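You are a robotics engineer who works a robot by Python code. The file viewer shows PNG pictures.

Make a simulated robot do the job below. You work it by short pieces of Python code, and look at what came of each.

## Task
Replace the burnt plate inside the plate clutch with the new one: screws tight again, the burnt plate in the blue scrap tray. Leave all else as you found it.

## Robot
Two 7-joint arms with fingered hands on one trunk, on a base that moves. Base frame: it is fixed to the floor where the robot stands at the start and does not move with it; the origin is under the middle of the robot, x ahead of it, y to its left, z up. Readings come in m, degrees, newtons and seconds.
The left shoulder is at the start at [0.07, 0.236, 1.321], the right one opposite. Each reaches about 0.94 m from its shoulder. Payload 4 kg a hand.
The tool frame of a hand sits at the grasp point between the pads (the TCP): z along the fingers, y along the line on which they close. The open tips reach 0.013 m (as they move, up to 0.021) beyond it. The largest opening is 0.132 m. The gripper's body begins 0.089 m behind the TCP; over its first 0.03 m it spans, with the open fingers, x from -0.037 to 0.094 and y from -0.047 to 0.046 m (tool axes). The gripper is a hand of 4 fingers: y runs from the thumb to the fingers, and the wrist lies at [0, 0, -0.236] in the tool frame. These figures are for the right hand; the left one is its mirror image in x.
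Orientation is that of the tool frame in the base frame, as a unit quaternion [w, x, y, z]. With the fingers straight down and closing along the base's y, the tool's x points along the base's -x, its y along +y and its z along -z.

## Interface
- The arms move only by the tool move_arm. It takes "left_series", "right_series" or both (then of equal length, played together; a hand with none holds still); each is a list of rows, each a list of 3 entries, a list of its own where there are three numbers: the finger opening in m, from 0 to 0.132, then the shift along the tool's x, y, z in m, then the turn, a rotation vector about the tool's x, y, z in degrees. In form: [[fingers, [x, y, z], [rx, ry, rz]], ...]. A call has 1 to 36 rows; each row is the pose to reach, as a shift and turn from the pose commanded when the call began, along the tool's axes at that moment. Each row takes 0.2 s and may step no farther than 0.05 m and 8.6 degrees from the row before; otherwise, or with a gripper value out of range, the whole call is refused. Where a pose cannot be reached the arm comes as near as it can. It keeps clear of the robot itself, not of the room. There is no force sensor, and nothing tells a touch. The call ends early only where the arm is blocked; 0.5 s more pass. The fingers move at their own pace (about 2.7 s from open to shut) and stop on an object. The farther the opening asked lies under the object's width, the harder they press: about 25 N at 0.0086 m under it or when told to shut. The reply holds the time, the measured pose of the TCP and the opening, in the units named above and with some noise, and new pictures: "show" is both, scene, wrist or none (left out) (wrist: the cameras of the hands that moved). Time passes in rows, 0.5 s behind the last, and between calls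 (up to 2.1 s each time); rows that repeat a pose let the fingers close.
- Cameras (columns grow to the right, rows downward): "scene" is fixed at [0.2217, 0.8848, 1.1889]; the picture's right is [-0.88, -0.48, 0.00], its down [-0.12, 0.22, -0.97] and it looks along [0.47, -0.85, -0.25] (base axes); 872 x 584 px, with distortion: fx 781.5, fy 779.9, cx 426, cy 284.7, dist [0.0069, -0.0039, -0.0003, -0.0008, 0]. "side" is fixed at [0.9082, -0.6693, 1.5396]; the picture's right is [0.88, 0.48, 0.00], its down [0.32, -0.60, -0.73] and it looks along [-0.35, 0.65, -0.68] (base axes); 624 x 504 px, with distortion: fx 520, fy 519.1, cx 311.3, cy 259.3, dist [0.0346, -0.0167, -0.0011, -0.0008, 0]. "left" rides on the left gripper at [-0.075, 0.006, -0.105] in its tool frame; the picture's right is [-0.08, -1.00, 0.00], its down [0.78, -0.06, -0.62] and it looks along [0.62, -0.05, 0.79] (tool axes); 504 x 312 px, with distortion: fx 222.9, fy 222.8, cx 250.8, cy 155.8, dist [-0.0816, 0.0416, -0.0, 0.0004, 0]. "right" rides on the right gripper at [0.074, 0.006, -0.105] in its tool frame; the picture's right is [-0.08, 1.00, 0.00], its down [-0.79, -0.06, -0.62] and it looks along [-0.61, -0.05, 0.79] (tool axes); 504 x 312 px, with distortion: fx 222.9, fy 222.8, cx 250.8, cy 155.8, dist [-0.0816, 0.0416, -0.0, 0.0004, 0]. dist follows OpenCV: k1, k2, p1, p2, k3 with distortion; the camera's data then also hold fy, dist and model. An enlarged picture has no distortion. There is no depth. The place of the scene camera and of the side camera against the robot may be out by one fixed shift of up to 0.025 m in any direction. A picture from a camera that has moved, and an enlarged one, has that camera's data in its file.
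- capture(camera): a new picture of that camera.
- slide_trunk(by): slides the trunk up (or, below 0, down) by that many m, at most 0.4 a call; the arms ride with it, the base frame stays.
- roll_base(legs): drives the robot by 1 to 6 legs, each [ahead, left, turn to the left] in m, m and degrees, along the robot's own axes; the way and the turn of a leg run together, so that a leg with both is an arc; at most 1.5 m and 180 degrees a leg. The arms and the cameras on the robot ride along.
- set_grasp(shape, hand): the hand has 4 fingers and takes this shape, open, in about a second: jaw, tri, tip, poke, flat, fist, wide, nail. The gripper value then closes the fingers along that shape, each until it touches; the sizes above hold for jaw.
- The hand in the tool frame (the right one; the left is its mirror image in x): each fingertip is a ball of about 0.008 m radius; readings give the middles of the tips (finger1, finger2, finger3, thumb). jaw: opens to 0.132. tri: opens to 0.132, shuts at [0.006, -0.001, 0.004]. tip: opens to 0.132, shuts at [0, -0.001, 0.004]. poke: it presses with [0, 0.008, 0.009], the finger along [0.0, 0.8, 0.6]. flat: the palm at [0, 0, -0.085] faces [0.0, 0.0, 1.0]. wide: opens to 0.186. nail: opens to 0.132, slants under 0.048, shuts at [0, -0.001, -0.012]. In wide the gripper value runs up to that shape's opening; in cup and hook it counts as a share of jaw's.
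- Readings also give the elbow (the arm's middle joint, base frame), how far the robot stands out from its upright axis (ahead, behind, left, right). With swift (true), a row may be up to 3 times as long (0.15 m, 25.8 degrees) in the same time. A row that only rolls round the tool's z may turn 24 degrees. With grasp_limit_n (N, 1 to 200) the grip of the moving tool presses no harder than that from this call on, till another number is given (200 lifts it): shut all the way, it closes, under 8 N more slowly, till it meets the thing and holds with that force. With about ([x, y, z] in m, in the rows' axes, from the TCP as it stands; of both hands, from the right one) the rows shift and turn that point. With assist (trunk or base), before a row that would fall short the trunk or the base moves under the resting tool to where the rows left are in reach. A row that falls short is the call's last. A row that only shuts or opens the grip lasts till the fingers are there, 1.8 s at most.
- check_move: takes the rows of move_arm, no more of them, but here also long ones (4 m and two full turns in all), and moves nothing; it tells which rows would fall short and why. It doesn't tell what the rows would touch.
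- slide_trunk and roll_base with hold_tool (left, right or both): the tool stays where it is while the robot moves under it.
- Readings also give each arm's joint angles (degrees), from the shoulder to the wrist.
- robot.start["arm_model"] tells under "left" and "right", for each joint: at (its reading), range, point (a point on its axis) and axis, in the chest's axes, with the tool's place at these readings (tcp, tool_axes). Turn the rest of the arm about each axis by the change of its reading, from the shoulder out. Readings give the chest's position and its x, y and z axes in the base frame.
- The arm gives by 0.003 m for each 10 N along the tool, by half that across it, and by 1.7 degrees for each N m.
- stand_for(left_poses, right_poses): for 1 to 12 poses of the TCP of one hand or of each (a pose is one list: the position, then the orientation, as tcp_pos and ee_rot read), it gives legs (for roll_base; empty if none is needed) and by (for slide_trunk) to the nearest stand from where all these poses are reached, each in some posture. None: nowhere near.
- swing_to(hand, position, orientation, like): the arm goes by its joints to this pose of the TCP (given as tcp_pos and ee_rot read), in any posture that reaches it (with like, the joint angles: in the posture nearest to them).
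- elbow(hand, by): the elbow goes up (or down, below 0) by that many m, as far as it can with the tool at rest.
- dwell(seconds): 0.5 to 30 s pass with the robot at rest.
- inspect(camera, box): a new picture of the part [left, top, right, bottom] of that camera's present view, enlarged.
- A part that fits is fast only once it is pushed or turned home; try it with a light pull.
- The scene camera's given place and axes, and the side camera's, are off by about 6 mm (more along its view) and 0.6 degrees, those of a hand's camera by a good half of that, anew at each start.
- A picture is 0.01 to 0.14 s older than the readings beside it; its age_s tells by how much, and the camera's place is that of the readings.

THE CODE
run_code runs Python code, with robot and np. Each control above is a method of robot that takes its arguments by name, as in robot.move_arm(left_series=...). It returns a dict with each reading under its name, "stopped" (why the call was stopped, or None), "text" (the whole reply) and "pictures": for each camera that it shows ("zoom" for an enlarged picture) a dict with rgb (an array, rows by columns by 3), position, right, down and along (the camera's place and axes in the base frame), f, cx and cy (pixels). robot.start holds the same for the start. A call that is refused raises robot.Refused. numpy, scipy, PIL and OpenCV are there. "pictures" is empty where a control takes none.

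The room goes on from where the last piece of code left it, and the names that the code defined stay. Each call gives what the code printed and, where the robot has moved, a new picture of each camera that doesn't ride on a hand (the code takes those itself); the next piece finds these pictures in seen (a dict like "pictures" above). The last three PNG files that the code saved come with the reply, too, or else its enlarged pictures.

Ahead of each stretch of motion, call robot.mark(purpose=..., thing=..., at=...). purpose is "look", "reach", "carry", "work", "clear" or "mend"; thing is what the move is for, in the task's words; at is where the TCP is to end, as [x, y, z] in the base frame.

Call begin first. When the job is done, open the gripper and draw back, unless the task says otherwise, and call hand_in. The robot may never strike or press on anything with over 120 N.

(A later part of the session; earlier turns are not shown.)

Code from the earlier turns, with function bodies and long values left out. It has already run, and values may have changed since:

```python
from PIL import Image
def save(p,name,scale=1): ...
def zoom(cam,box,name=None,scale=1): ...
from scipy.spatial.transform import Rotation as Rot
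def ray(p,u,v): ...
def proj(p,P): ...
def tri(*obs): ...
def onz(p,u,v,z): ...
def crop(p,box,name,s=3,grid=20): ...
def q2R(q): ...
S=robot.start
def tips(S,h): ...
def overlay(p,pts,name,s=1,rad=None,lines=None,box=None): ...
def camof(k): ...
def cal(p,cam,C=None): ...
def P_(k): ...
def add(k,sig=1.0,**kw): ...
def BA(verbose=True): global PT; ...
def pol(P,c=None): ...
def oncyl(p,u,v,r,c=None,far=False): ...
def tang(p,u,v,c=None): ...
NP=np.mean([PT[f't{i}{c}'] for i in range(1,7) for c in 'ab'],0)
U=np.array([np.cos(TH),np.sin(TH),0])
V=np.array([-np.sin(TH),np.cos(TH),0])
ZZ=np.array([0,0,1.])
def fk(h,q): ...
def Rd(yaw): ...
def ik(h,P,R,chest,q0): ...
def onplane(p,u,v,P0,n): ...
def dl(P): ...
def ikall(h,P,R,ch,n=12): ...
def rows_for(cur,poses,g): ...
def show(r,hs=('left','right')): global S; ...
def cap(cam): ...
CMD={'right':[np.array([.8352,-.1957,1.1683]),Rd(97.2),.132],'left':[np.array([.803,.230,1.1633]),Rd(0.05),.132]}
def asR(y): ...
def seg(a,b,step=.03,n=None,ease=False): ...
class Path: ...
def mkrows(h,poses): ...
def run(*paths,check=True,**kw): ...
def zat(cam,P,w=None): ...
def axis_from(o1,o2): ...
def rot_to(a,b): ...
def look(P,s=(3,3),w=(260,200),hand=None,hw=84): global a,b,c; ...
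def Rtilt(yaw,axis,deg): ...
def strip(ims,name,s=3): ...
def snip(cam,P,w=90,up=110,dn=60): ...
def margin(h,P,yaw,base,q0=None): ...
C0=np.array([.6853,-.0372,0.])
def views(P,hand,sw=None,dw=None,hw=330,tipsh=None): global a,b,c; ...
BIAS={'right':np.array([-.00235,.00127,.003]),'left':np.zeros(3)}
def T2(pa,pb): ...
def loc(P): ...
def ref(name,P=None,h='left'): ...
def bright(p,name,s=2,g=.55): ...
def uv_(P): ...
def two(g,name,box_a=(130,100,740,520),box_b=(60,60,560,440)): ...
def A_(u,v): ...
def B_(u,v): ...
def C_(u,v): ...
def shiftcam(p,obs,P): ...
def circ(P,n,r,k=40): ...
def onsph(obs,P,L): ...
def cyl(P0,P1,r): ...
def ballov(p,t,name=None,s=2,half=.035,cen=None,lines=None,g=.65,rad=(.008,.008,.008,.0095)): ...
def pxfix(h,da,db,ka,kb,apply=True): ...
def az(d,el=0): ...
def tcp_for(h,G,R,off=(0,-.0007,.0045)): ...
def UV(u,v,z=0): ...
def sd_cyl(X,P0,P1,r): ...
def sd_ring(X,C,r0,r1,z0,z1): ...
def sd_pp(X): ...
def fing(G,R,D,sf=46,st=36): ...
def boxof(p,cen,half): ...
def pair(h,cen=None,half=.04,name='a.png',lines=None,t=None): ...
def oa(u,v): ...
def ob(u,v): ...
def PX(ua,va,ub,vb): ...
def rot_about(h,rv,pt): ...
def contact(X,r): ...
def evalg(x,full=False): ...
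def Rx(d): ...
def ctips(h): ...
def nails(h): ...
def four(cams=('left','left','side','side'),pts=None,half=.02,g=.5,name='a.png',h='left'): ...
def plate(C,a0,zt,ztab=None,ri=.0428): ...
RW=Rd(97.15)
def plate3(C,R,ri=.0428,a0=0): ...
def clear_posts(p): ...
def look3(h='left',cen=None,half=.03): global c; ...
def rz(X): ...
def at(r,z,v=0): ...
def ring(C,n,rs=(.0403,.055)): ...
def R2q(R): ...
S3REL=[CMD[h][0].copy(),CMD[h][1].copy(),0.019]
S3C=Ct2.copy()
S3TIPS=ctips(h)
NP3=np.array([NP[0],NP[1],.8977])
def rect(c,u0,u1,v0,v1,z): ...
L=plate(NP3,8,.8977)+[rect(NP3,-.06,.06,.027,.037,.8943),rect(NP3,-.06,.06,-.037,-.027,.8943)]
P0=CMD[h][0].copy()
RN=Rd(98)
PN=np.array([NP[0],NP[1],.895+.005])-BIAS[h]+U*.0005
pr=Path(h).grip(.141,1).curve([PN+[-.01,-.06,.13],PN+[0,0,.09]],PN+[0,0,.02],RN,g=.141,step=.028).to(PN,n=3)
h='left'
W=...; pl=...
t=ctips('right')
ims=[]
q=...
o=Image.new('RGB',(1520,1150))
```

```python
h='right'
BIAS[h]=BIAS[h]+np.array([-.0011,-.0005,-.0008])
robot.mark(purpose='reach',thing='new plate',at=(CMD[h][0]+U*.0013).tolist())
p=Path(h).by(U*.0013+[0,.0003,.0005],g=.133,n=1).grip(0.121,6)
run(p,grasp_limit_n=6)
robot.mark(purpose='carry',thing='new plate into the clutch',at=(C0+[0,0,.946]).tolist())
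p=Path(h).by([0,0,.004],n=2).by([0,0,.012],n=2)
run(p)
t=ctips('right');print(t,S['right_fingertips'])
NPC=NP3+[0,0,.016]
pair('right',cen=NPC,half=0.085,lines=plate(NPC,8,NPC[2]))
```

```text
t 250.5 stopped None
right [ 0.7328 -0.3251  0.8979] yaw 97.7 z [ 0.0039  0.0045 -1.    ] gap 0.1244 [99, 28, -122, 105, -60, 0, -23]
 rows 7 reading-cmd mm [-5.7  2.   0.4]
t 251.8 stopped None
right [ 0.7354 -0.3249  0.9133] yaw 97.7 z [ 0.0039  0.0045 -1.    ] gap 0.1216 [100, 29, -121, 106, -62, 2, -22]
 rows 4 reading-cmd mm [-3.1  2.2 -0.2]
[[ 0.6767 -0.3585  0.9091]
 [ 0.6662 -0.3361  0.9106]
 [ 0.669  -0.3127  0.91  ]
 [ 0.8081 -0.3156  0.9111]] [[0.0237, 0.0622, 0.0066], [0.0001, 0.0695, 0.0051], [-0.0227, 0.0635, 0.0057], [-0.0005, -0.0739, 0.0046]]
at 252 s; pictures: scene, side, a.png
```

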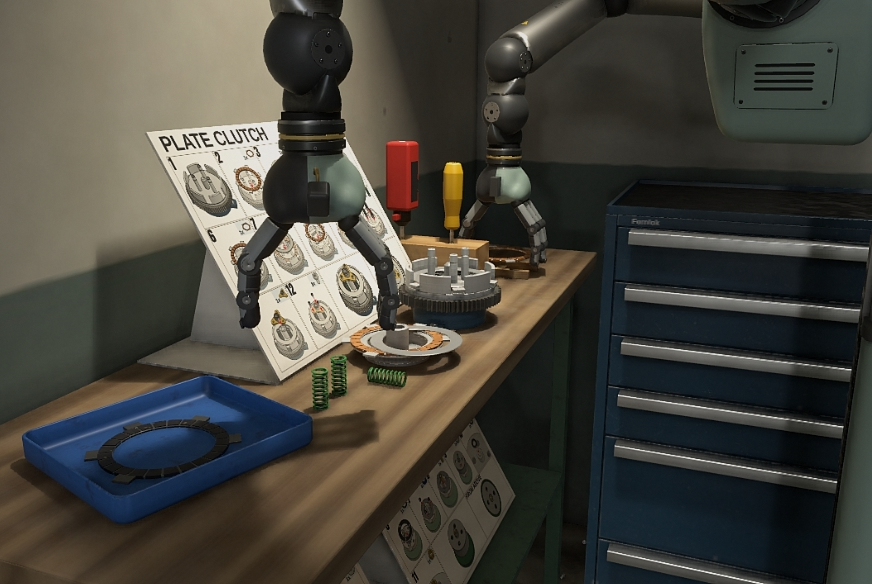

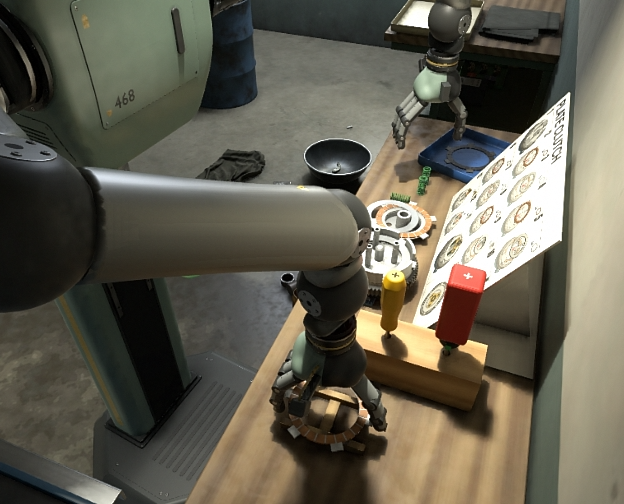

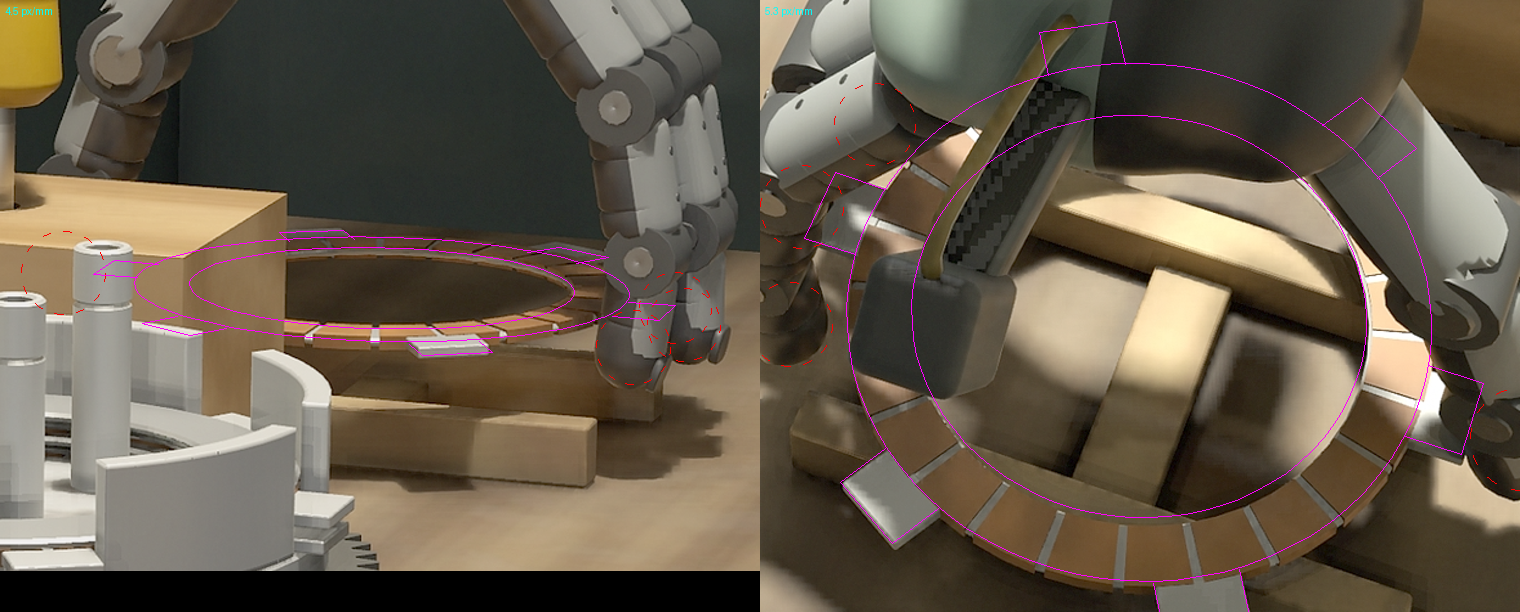

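```python
h='right'
P0=CMD[h][0].copy()
OFFN=P0-(NPC+U*.0005)
print(OFFN)
PT=np.array([C0[0],C0[1],.9625])+OFFN
p=Path(h).curve([P0+[0,0,.05],UV(.58,-.41,1.0),UV(.57,-.28,1.01),UV(.60,-.16,1.02),PT+[0,0,.06]],PT+[0,0,.022],RW,step=.035,v0=.4,v1=.35).to(PT,n=4)
YD=np.array([.767,-.206,0])
for P,R,g in p.p:
    Q=P+BIAS[h];pts=Q+np.array([[0,-.074,.004],[0,-.076,-.02],[0,-.06,-.045]])@R.T
    d=np.linalg.norm((pts-YD)[:,:2],axis=1).min()-.012-.0135;d2=np.linalg.norm((Q-YD)[:2])-.065-.0135
    print(np.round([P@U,P@V,P[2]],3),round(d,3),round(d2,3),round(np.linalg.norm((P-OFFN-C0)[:2]),3))
print(robot.check_move(right_series=mkrows(h,p.p))['text'])
```

```text
[ 0.0036 -0.0008 -0.0002]
[ 0.689 -0.416  0.926] 0.089 0.047 0.293
[ 0.68  -0.414  0.941] 0.086 0.049 0.29
[ 0.664 -0.407  0.955] 0.079 0.051 0.284
[ 0.647 -0.394  0.969] 0.068 0.052 0.272
[ 0.63  -0.374  0.981] 0.054 0.053 0.255
[ 0.616 -0.348  0.99 ] 0.04 0.053 0.233
[ 0.608 -0.318  0.998] 0.032 0.054 0.207
[ 0.605 -0.286  1.004] 0.035 0.056 0.179
[ 0.607 -0.254  1.008] 0.048 0.062 0.149
[ 0.613 -0.222  1.011] 0.068 0.07 0.119
[ 0.623 -0.194  1.013] 0.089 0.079 0.09
[ 0.636 -0.169  1.012] 0.11 0.089 0.062
[ 0.65  -0.148  1.01 ] 0.128 0.098 0.038
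[ 0.665 -0.134  1.005] 0.142 0.105 0.017
[ 0.676 -0.125  0.995] 0.15 0.108 0.004
[ 0.679 -0.123  0.984] 0.152 0.109 0.0
[ 0.679 -0.123  0.979] 0.152 0.109 0.0
[ 0.679 -0.123  0.973] 0.152 0.109 0.0
[ 0.679 -0.123  0.968] 0.152 0.109 0.0
[ 0.679 -0.123  0.962] 0.152 0.109 0.0
every row is in reach
right fingertips at the last pose, as now bent (base frame): [[0.627, -0.066, 0.958], [0.616, -0.044, 0.959], [0.621, -0.021, 0.958], [0.759, -0.027, 0.96]]
at 252 s; pictures: scene, side
```

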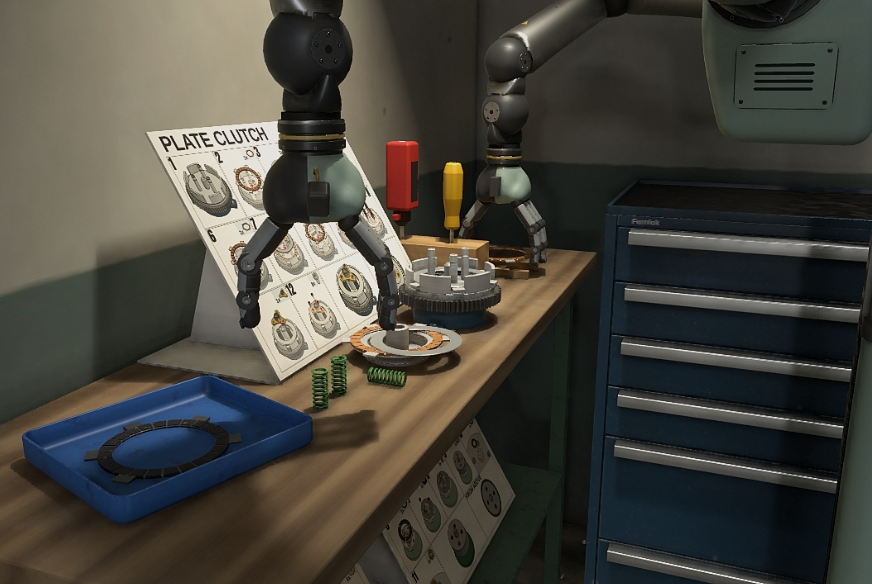

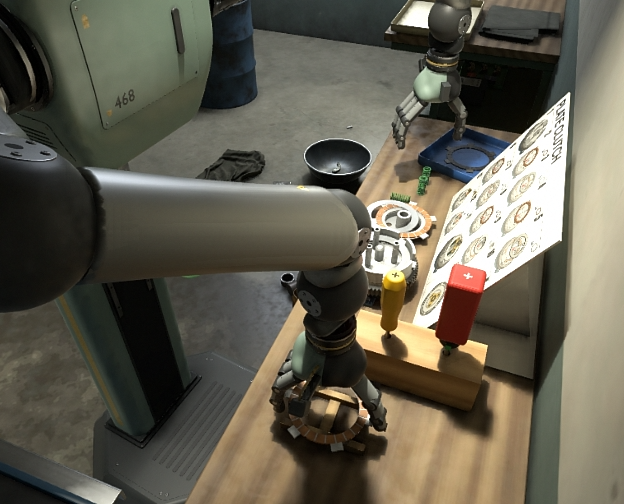

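```python
p.p=p.p[:-1];p.p[-1][0]=PT+[0,0,.004];p.last=p.p[-1]
run(p)
NPC=np.array([C0[0],C0[1],.9665])
pair('right',cen=NPC-[0,0,.008],half=0.08,lines=plate(NPC,7.15,NPC[2]))
q=zat('right',NPC,504);overlay(q,[],'b.png',2.5,lines=plate(NPC,7.15,NPC[2]))
```

```text
t 256.1 stopped None
right [ 0.6875 -0.0357  0.9667] yaw 97.2 z [-0.0032  0.0055 -1.    ] gap 0.124 [101, -13, -110, 84, -68, 13, 0]
 rows 19 reading-cmd mm [-1.4  2.3  0.4]
at 256 s; pictures: scene, side, a.png, b.png
```

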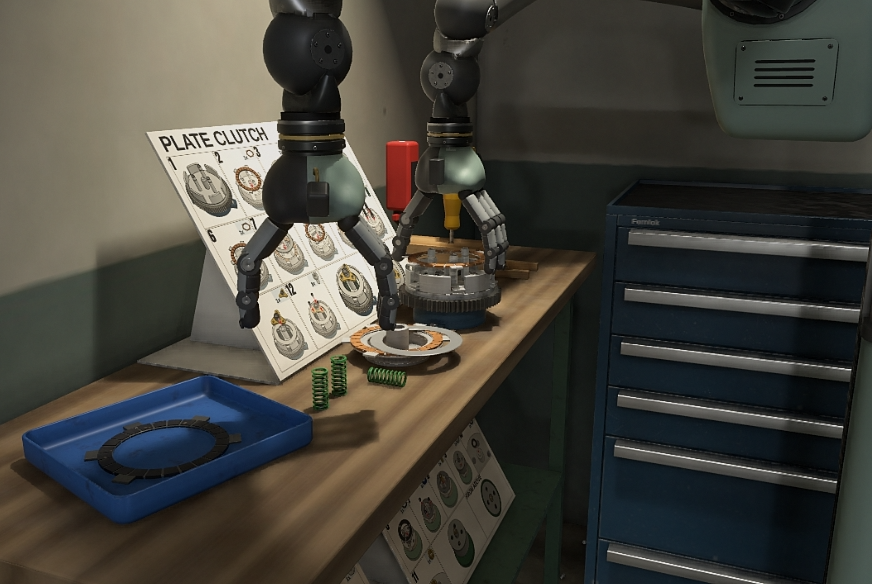

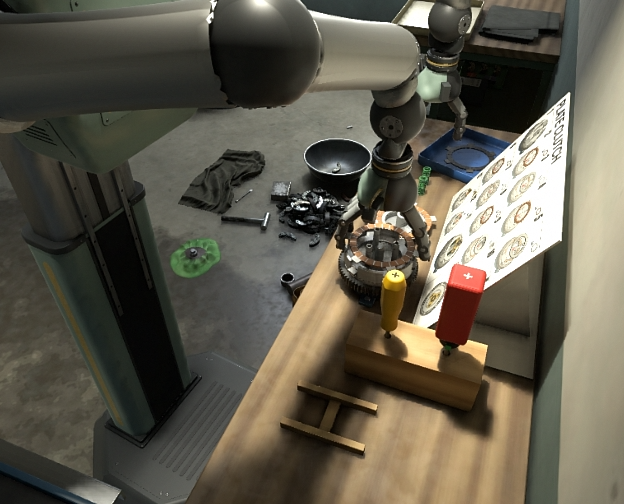

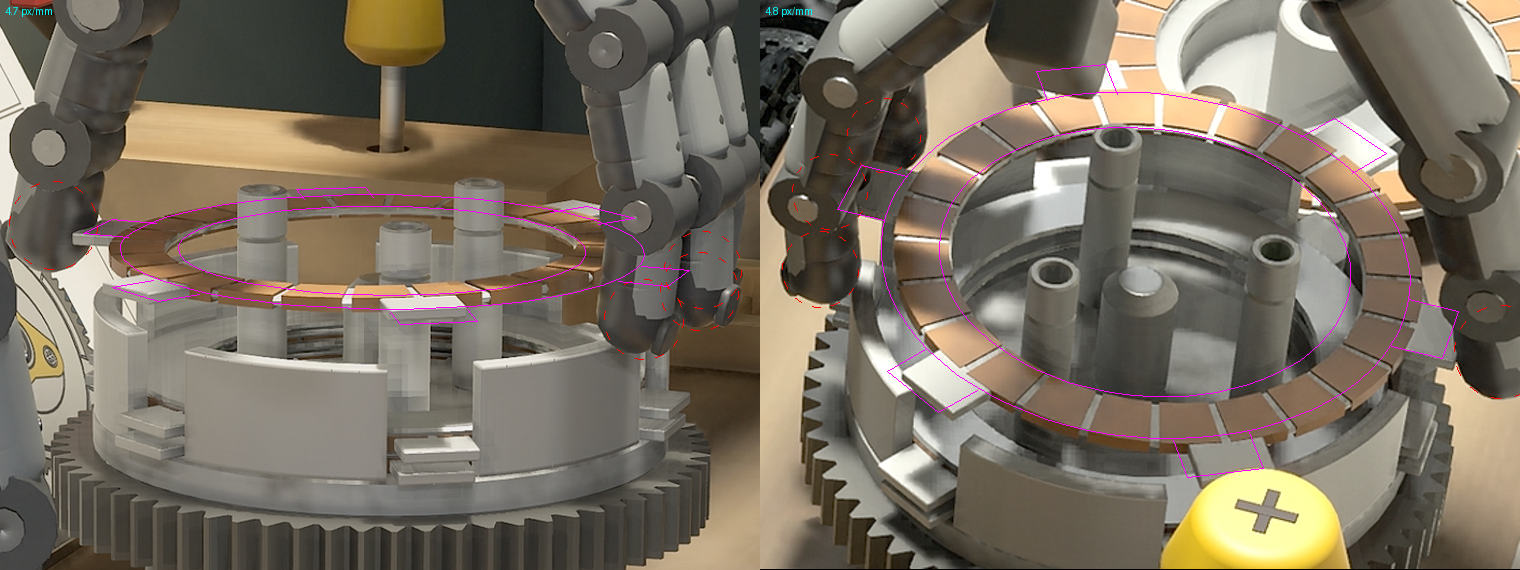

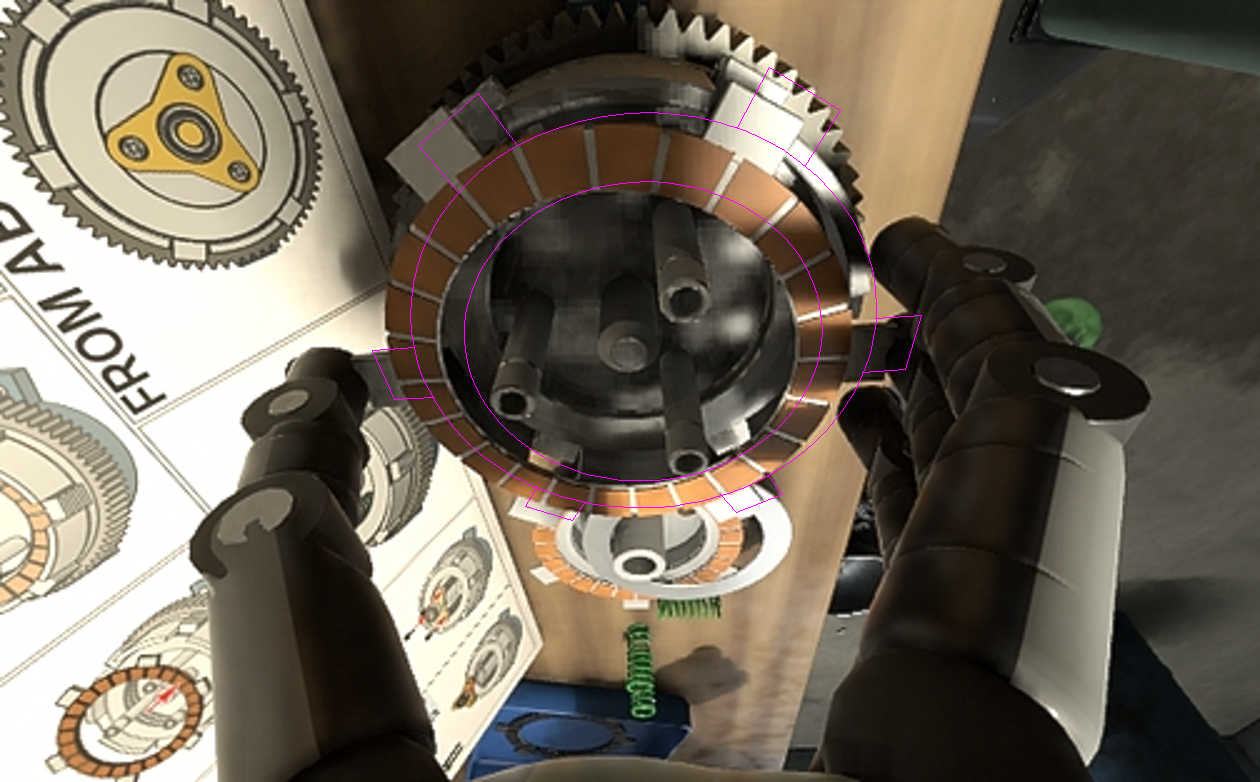

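```python
Cn=NPC+U*.0024+V*.0002+[0,0,.0002];Rn=Rot.from_rotvec(U*np.radians(2.2)).as_matrix()
L=plate3(Cn,Rn,a0=7.15)
a=zat('scene',NPC,150);b=zat('side',NPC,115)
overlay(a,[],'b.png',1.7,lines=L);overlay(b,[],'c.png',2.3,lines=L)
```

```text
at 256 s; pictures: b.png, c.png
```

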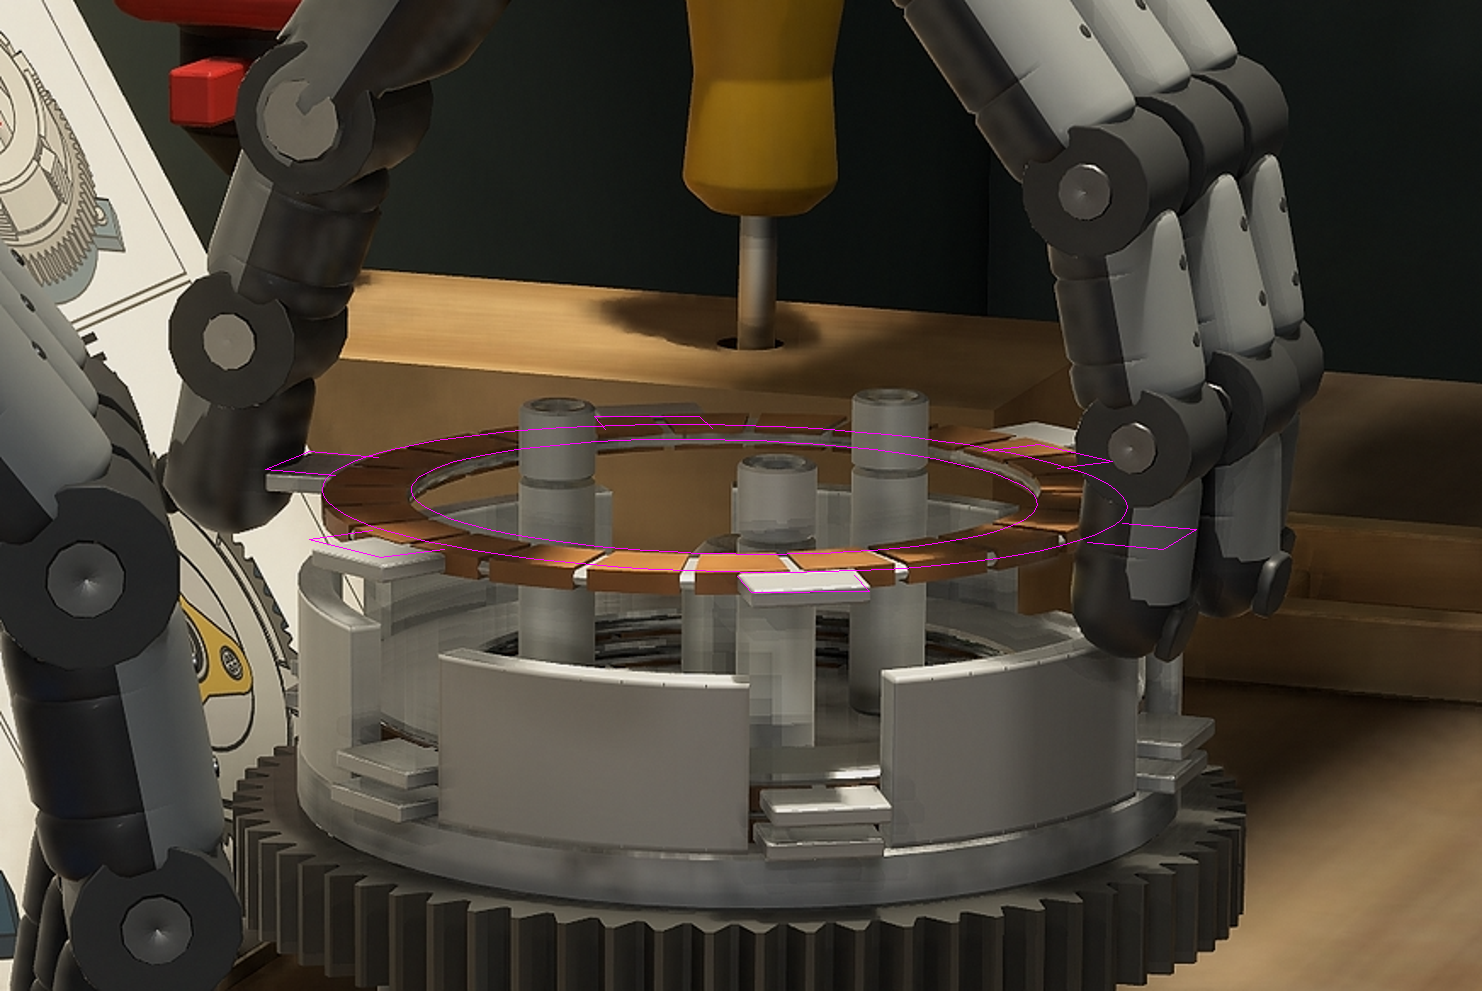

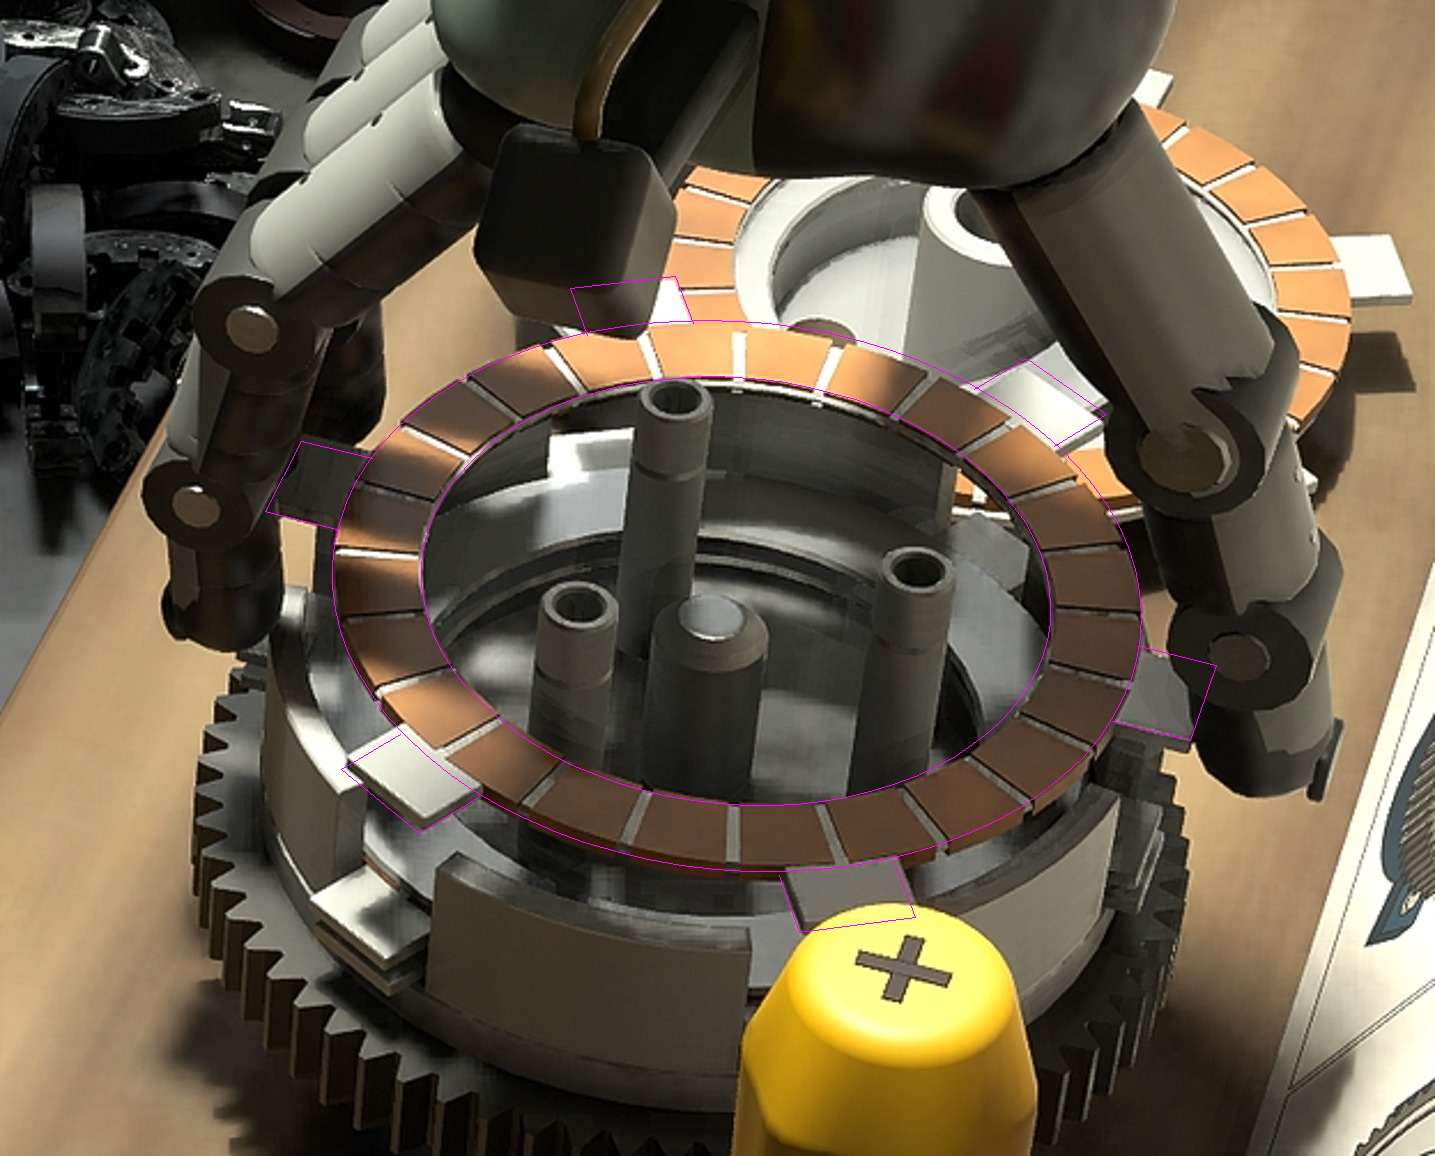

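```python
h='right'
p=Path(h).by(-U*.0025+[0,0,-.003],n=2).by([0,0,-.0175],n=6)
run(p)
NPC=np.array([C0[0],C0[1],.9462])
pair('right',cen=NPC,half=0.08,lines=plate(NPC,7.15,NPC[2]))
```

```text
t 258.2 stopped None
right [ 0.6829 -0.0368  0.9476] yaw 97.3 z [-0.0032  0.0055 -1.    ] gap 0.1217 [99, -13, -112, 84, -66, 12, 0]
 rows 8 reading-cmd mm [-3.6  1.5  1.8]
at 258 s; pictures: scene, side, a.png
```

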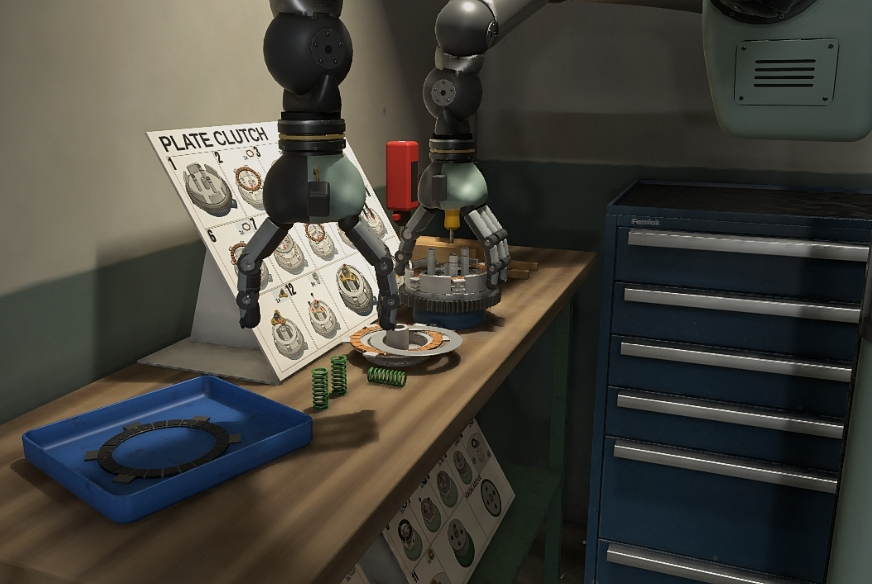

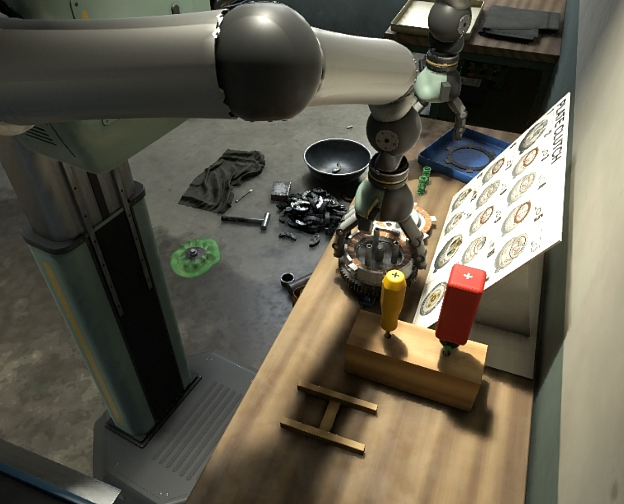

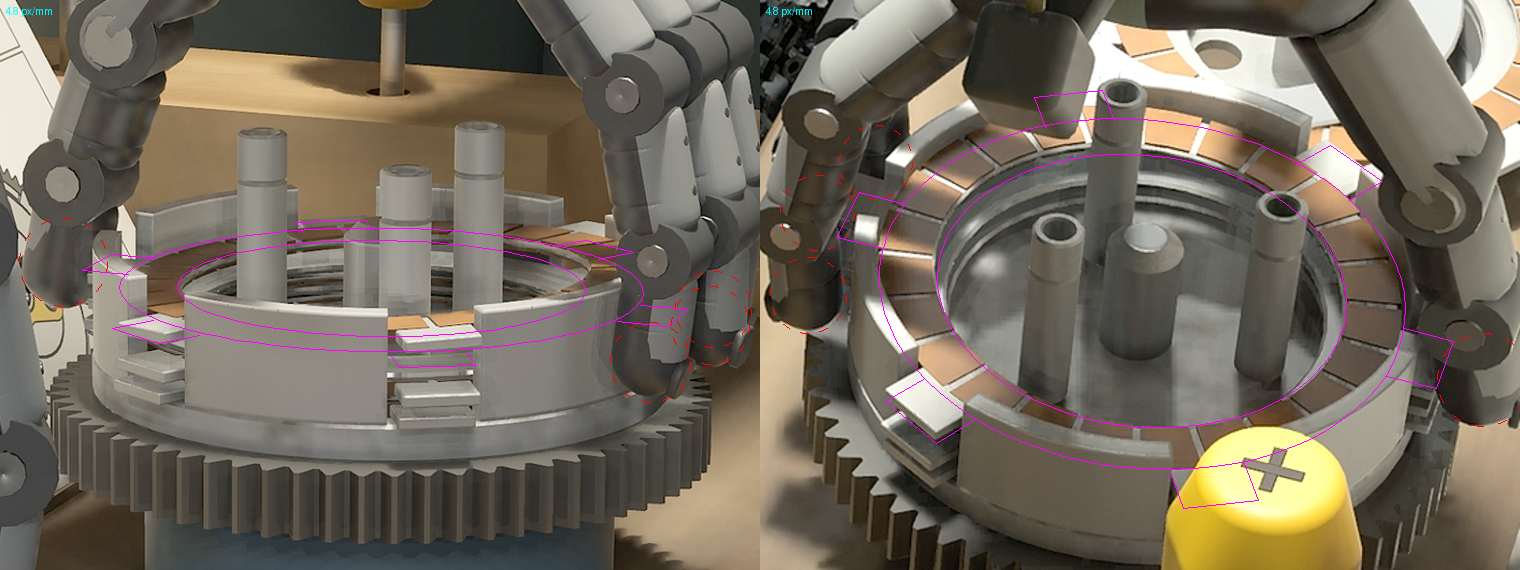

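```python
h='right'
robot.mark(purpose='clear',thing='new plate',at=UV(.62,-.40,1.03).tolist())
p=Path(h).by([0,0,-.001],g=.14,n=1).wait(2).by([0,0,.022],n=2)
run(p)
NPC=np.array([C0[0],C0[1],.945])
pair('right',cen=NPC,half=0.08,lines=plate(NPC,7.15,NPC[2]))
```

```text
t 259.7 stopped None
right [ 0.683  -0.0354  0.9677] yaw 97.2 z [-0.0019  0.007  -1.    ] gap 0.1378 [102, -13, -111, 85, -67, 14, 1]
 rows 5 reading-cmd mm [-3.5  2.9  0.9]
at 260 s; pictures: scene, side, a.png
```

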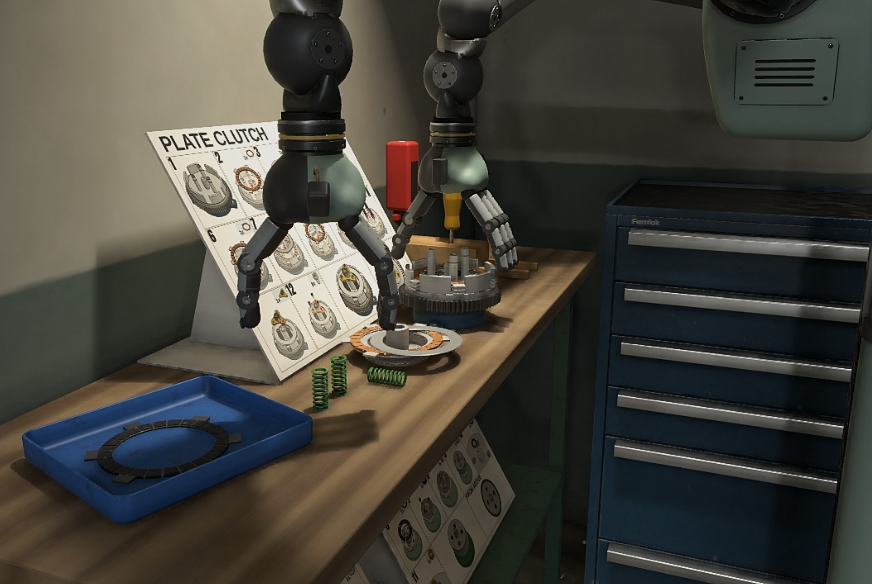

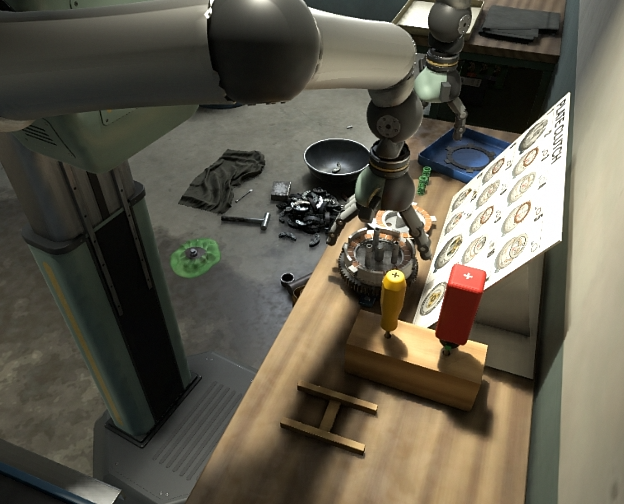

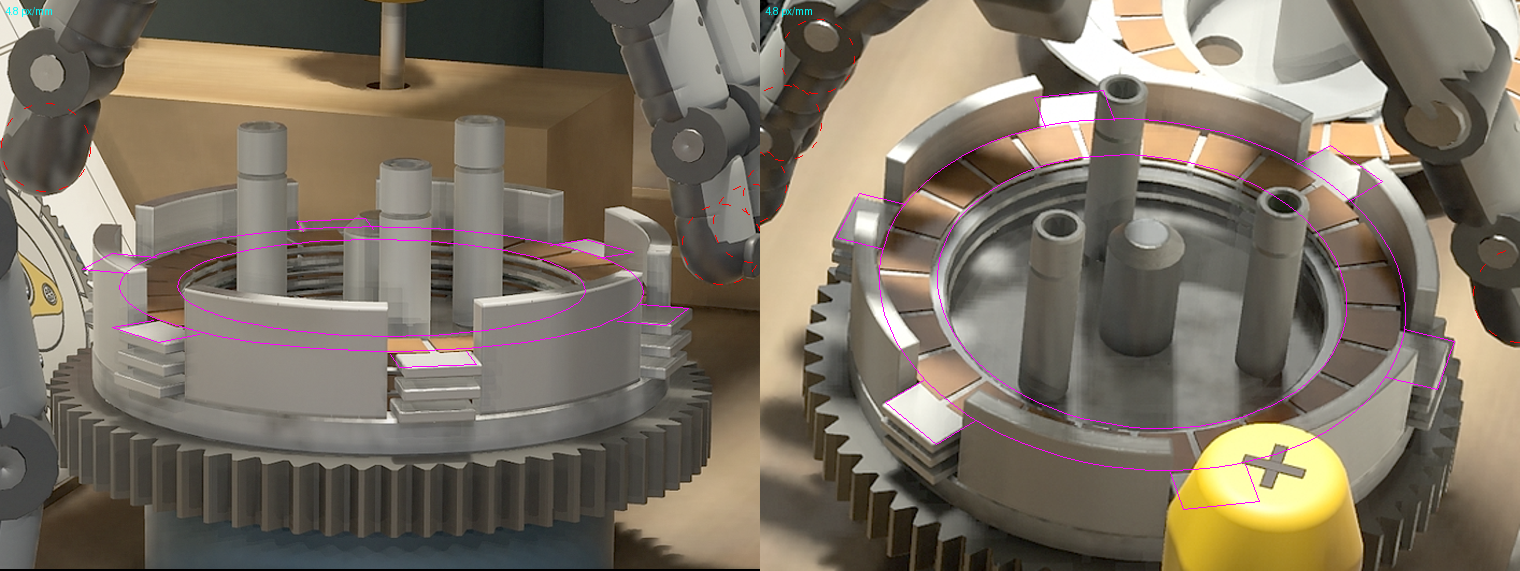

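```python
r=robot.set_grasp(shape='nail',hand='left');CMD['left'][2]=0.132
h='right';P0=CMD[h][0].copy()
pr=Path(h).by([0,0,.02],n=1).curve([P0+[0,0,.06],UV(.57,-.17,1.02),UV(.56,-.32,1.03),UV(.60,-.45,1.03)],np.array([.685,-.52,1.03]),g=.10,step=.045,v0=.7)
for P,R,g in pr.p:
    Q=P+BIAS[h];pts=Q+np.array([[0,-.08,.004],[0,-.08,-.02],[0,-.06,-.045]])@R.T
    print(np.round([P@U,P@V,P[2]],3),round(np.linalg.norm((pts-YD)[:,:2],axis=1).min()-.012-.0135,3))
h='left';P0=CMD[h][0].copy()
PG=S3REL[0]-U*.0015+[0,0,.001]
pl=Path(h).grip(.019,2).curve([UV(.66,.12,1.0),PG+[0,0,.08]],PG+[0,0,.015],S3REL[1],g=.019,step=.022,rot=(0,.8)).to(PG,n=3)
print(len(pl.p),len(pr.p))
robot.mark(purpose='reach',thing='steel plate on the stack',at=PG.tolist())
run(pl,pr,grasp_limit_n=5)
pair('left',cen=S3C-U*0.042,half=0.028,lines=ring(S3C,ZZ))
print(S['left_fingertips'],ctips('left'),S3TIPS)
```

```text
[ 0.676 -0.123  0.987] 0.152
[ 0.663 -0.132  1.006] 0.143
[ 0.641 -0.153  1.015] 0.123
[ 0.621 -0.182  1.02 ] 0.099
[ 0.605 -0.217  1.023] 0.074
[ 0.595 -0.257  1.025] 0.052
[ 0.589 -0.298  1.026] 0.045
[ 0.587 -0.341  1.027] 0.057
[ 0.588 -0.383  1.028] 0.083
[ 0.592 -0.425  1.029] 0.115
[ 0.597 -0.464  1.03 ] 0.149
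[ 0.602 -0.5    1.03 ] 0.181
[ 0.606 -0.533  1.03 ] 0.212
[ 0.61  -0.561  1.03 ] 0.239
[ 0.613 -0.584  1.03 ] 0.261
[ 0.615 -0.601  1.03 ] 0.278
20 16
t 265.6 stopped None
left [0.5974 0.1149 0.9004] yaw 97.1 z [ 0.1136  0.0169 -0.9934] gap 0.0194 [96, 66, -123, 136, -66, -24, -18]
right [ 0.6819 -0.5195  1.0301] yaw 97.2 z [-0.0005  0.0085 -1.    ] gap 0.0998 [123, 63, -126, 122, -77, 9, -43]
 rows 20 reading-cmd mm [-2.5 -0.4  2.4]
 rows 20 reading-cmd mm [-3.1  0.5  0.1]
[[-0.0233, 0.1025, -0.0121], [0.0001, 0.0169, -0.011], [0.0231, 0.1001, -0.0094], [0.0003, -0.0203, -0.0122]] [[0.4922 0.1237 0.9004]
 [0.5796 0.1111 0.909 ]
 [0.5006 0.078  0.898 ]
 [0.6162 0.1155 0.9144]] [[0.4944 0.1244 0.8995]
 [0.5813 0.1118 0.9073]
 [0.5015 0.0782 0.898 ]
 [0.6176 0.1158 0.9131]]
at 266 s; pictures: scene, side, a.png
```

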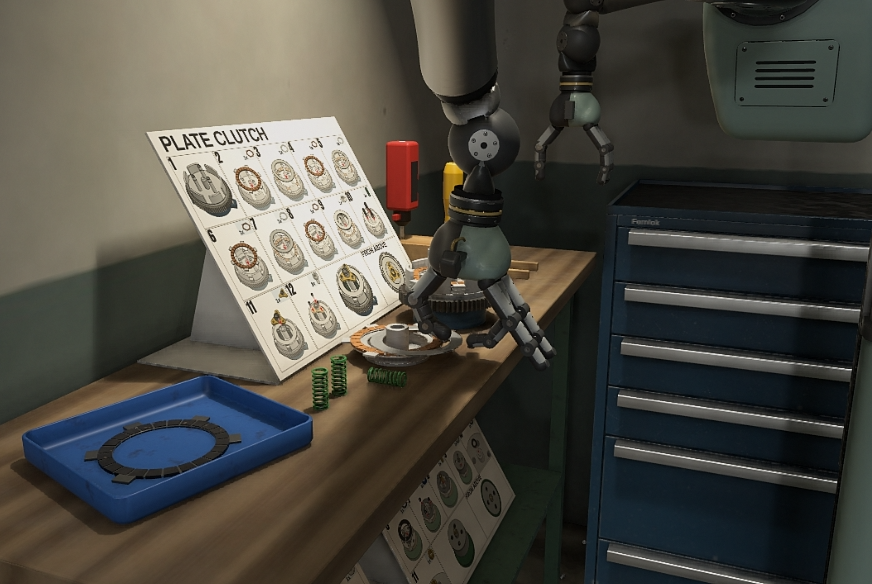

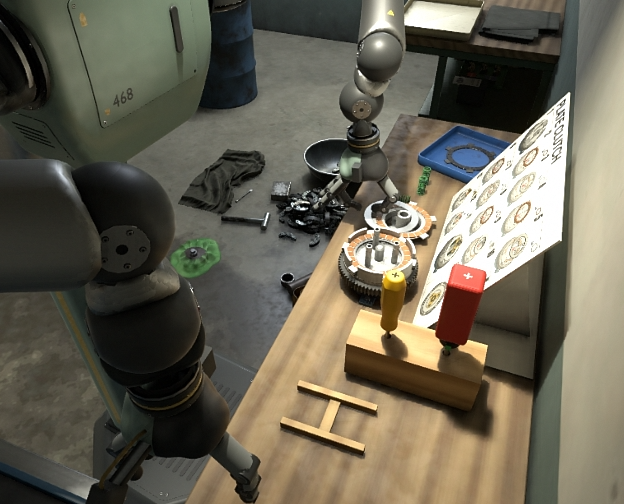

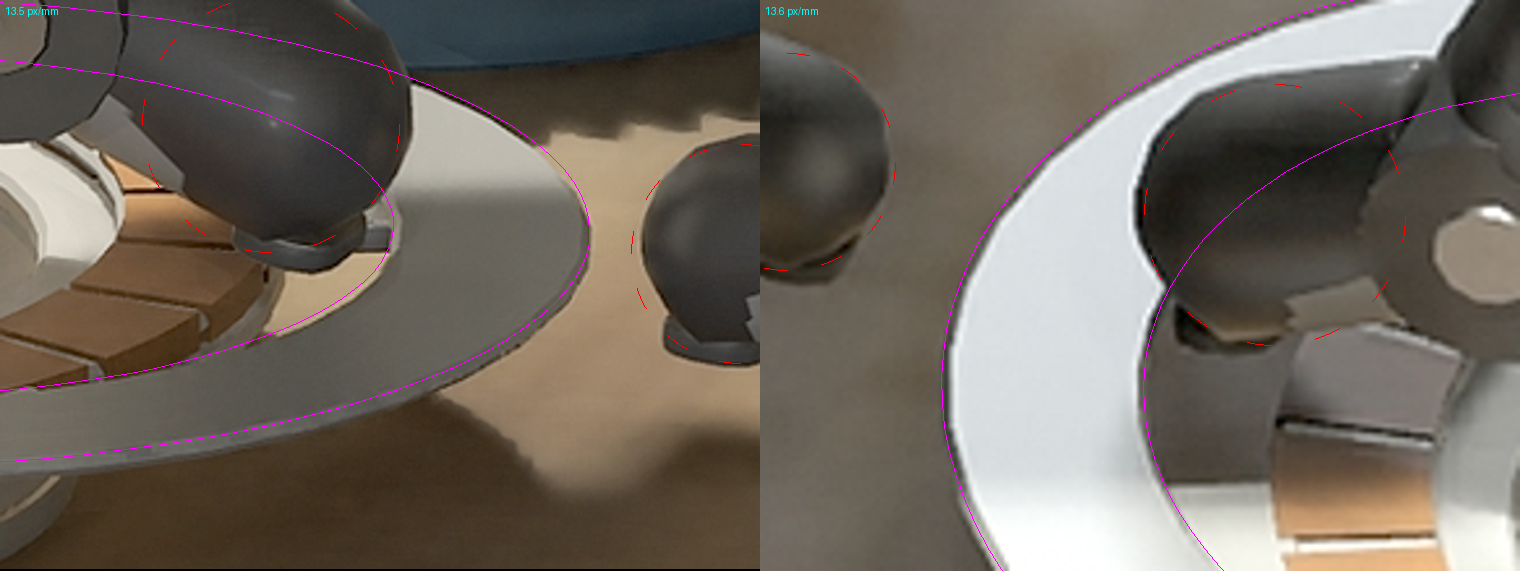

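```python
h='left'
tn=nails(h)[1]
P,R=rot_about(h,CMD[h][1][:,0]*np.radians(-3.5),tn)
P=P+[0,0,-.0032]-U*.0003
p=Path(h).to(P,R,n=2).wait(1).by(U*.0006,g=.012,n=1).wait(2)
run(p)
pair('left',cen=S3C-U*0.046,half=0.028,lines=ring(S3C,ZZ))
print(S['left_fingertips'],(S3C-ctips('left'))@U*1000,ctips('left')[:,2])
```

```text
t 267.8 stopped None
left [0.5977 0.1153 0.8985] yaw 97.1 z [ 0.0491  0.0073 -0.9988] gap 0.0112 [96, 65, -123, 133, -67, -20, -18]
 rows 6 reading-cmd mm [-2.4  0.   2.8]
[[-0.0232, 0.1011, -0.011], [-0.0005, 0.0123, -0.0113], [0.0231, 0.1001, -0.0094], [-0.0001, -0.0153, -0.0135]] [152.5647  63.9021 151.4824  36.4551] [0.9034 0.9083 0.9018 0.9119]
at 268 s; pictures: scene, side, a.png
```

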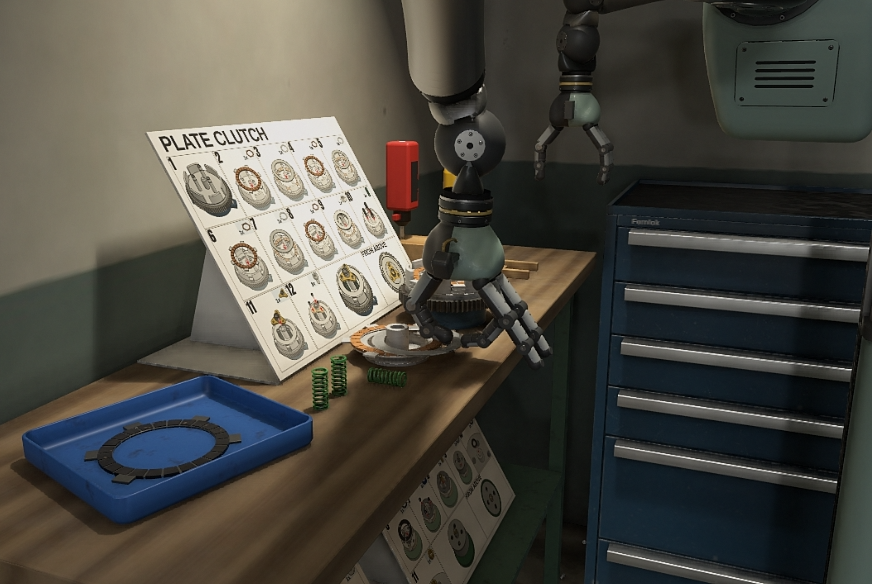

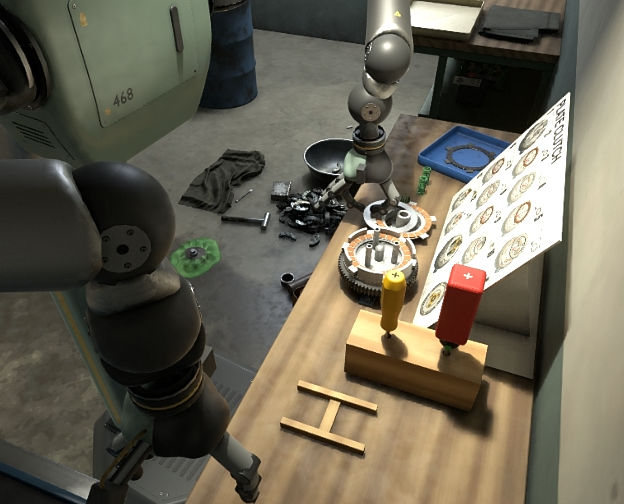

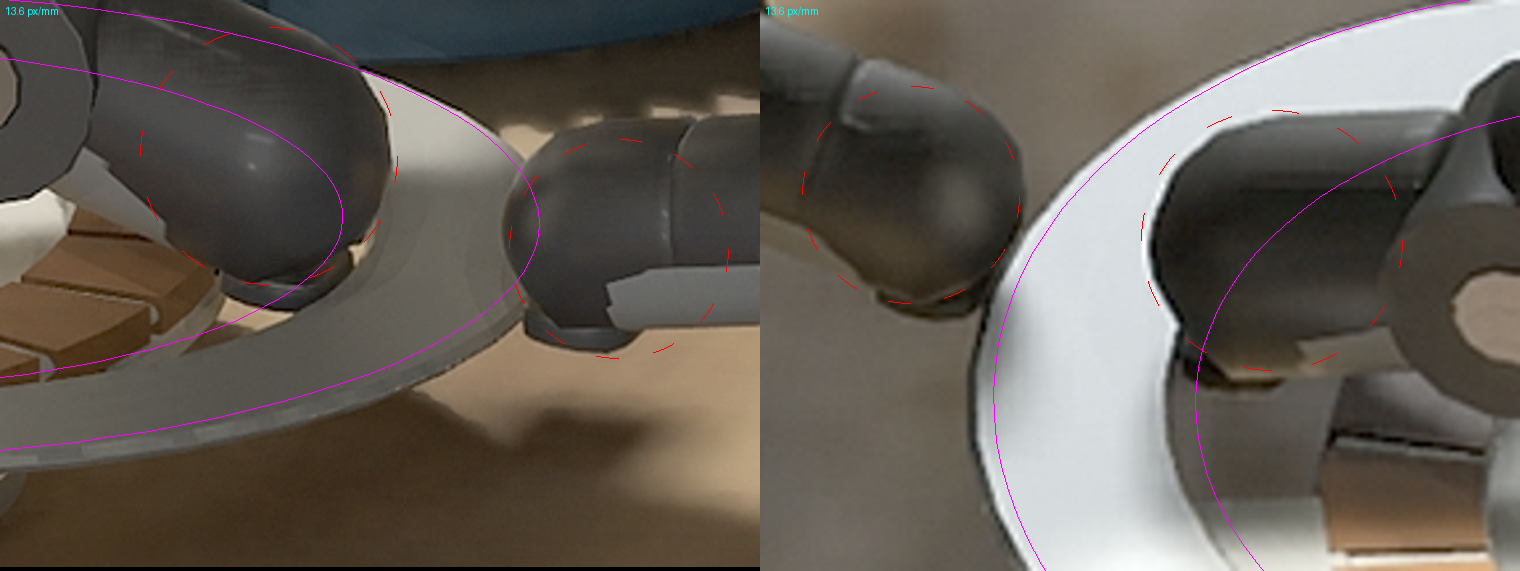

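```python
h='left'
p=Path(h).by([0,0,-.002],n=1).wait(1).by(-U*.002,n=1).by([0,0,.003],n=2)
run(p)
S3C2=S3C-U*.002
pair('left',cen=S3C2-U*0.046,half=0.028,lines=ring(S3C2,ZZ)+[np.array([S3C2-U*.0403,S3C2-U*.055])])
print(S['left_fingertips'],(S3C2-ctips('left'))@U*1000,ctips('left')[:,2])
```

```text
t 269.1 stopped None
left [0.5962 0.1145 0.8985] yaw 97.2 z [ 0.0506  0.006  -0.9987] gap 0.0116 [96, 65, -123, 134, -67, -20, -18]
 rows 5 reading-cmd mm [-1.9 -0.5  1.8]
[[-0.0235, 0.1027, -0.0116], [-0.0006, 0.0141, -0.0097], [0.0229, 0.1032, -0.0117], [-0.0001, -0.0156, -0.0125]] [154.1939  65.6159 154.6985  36.1032] [0.9049 0.9076 0.9049 0.912 ]
at 269 s; pictures: scene, side, a.png
```

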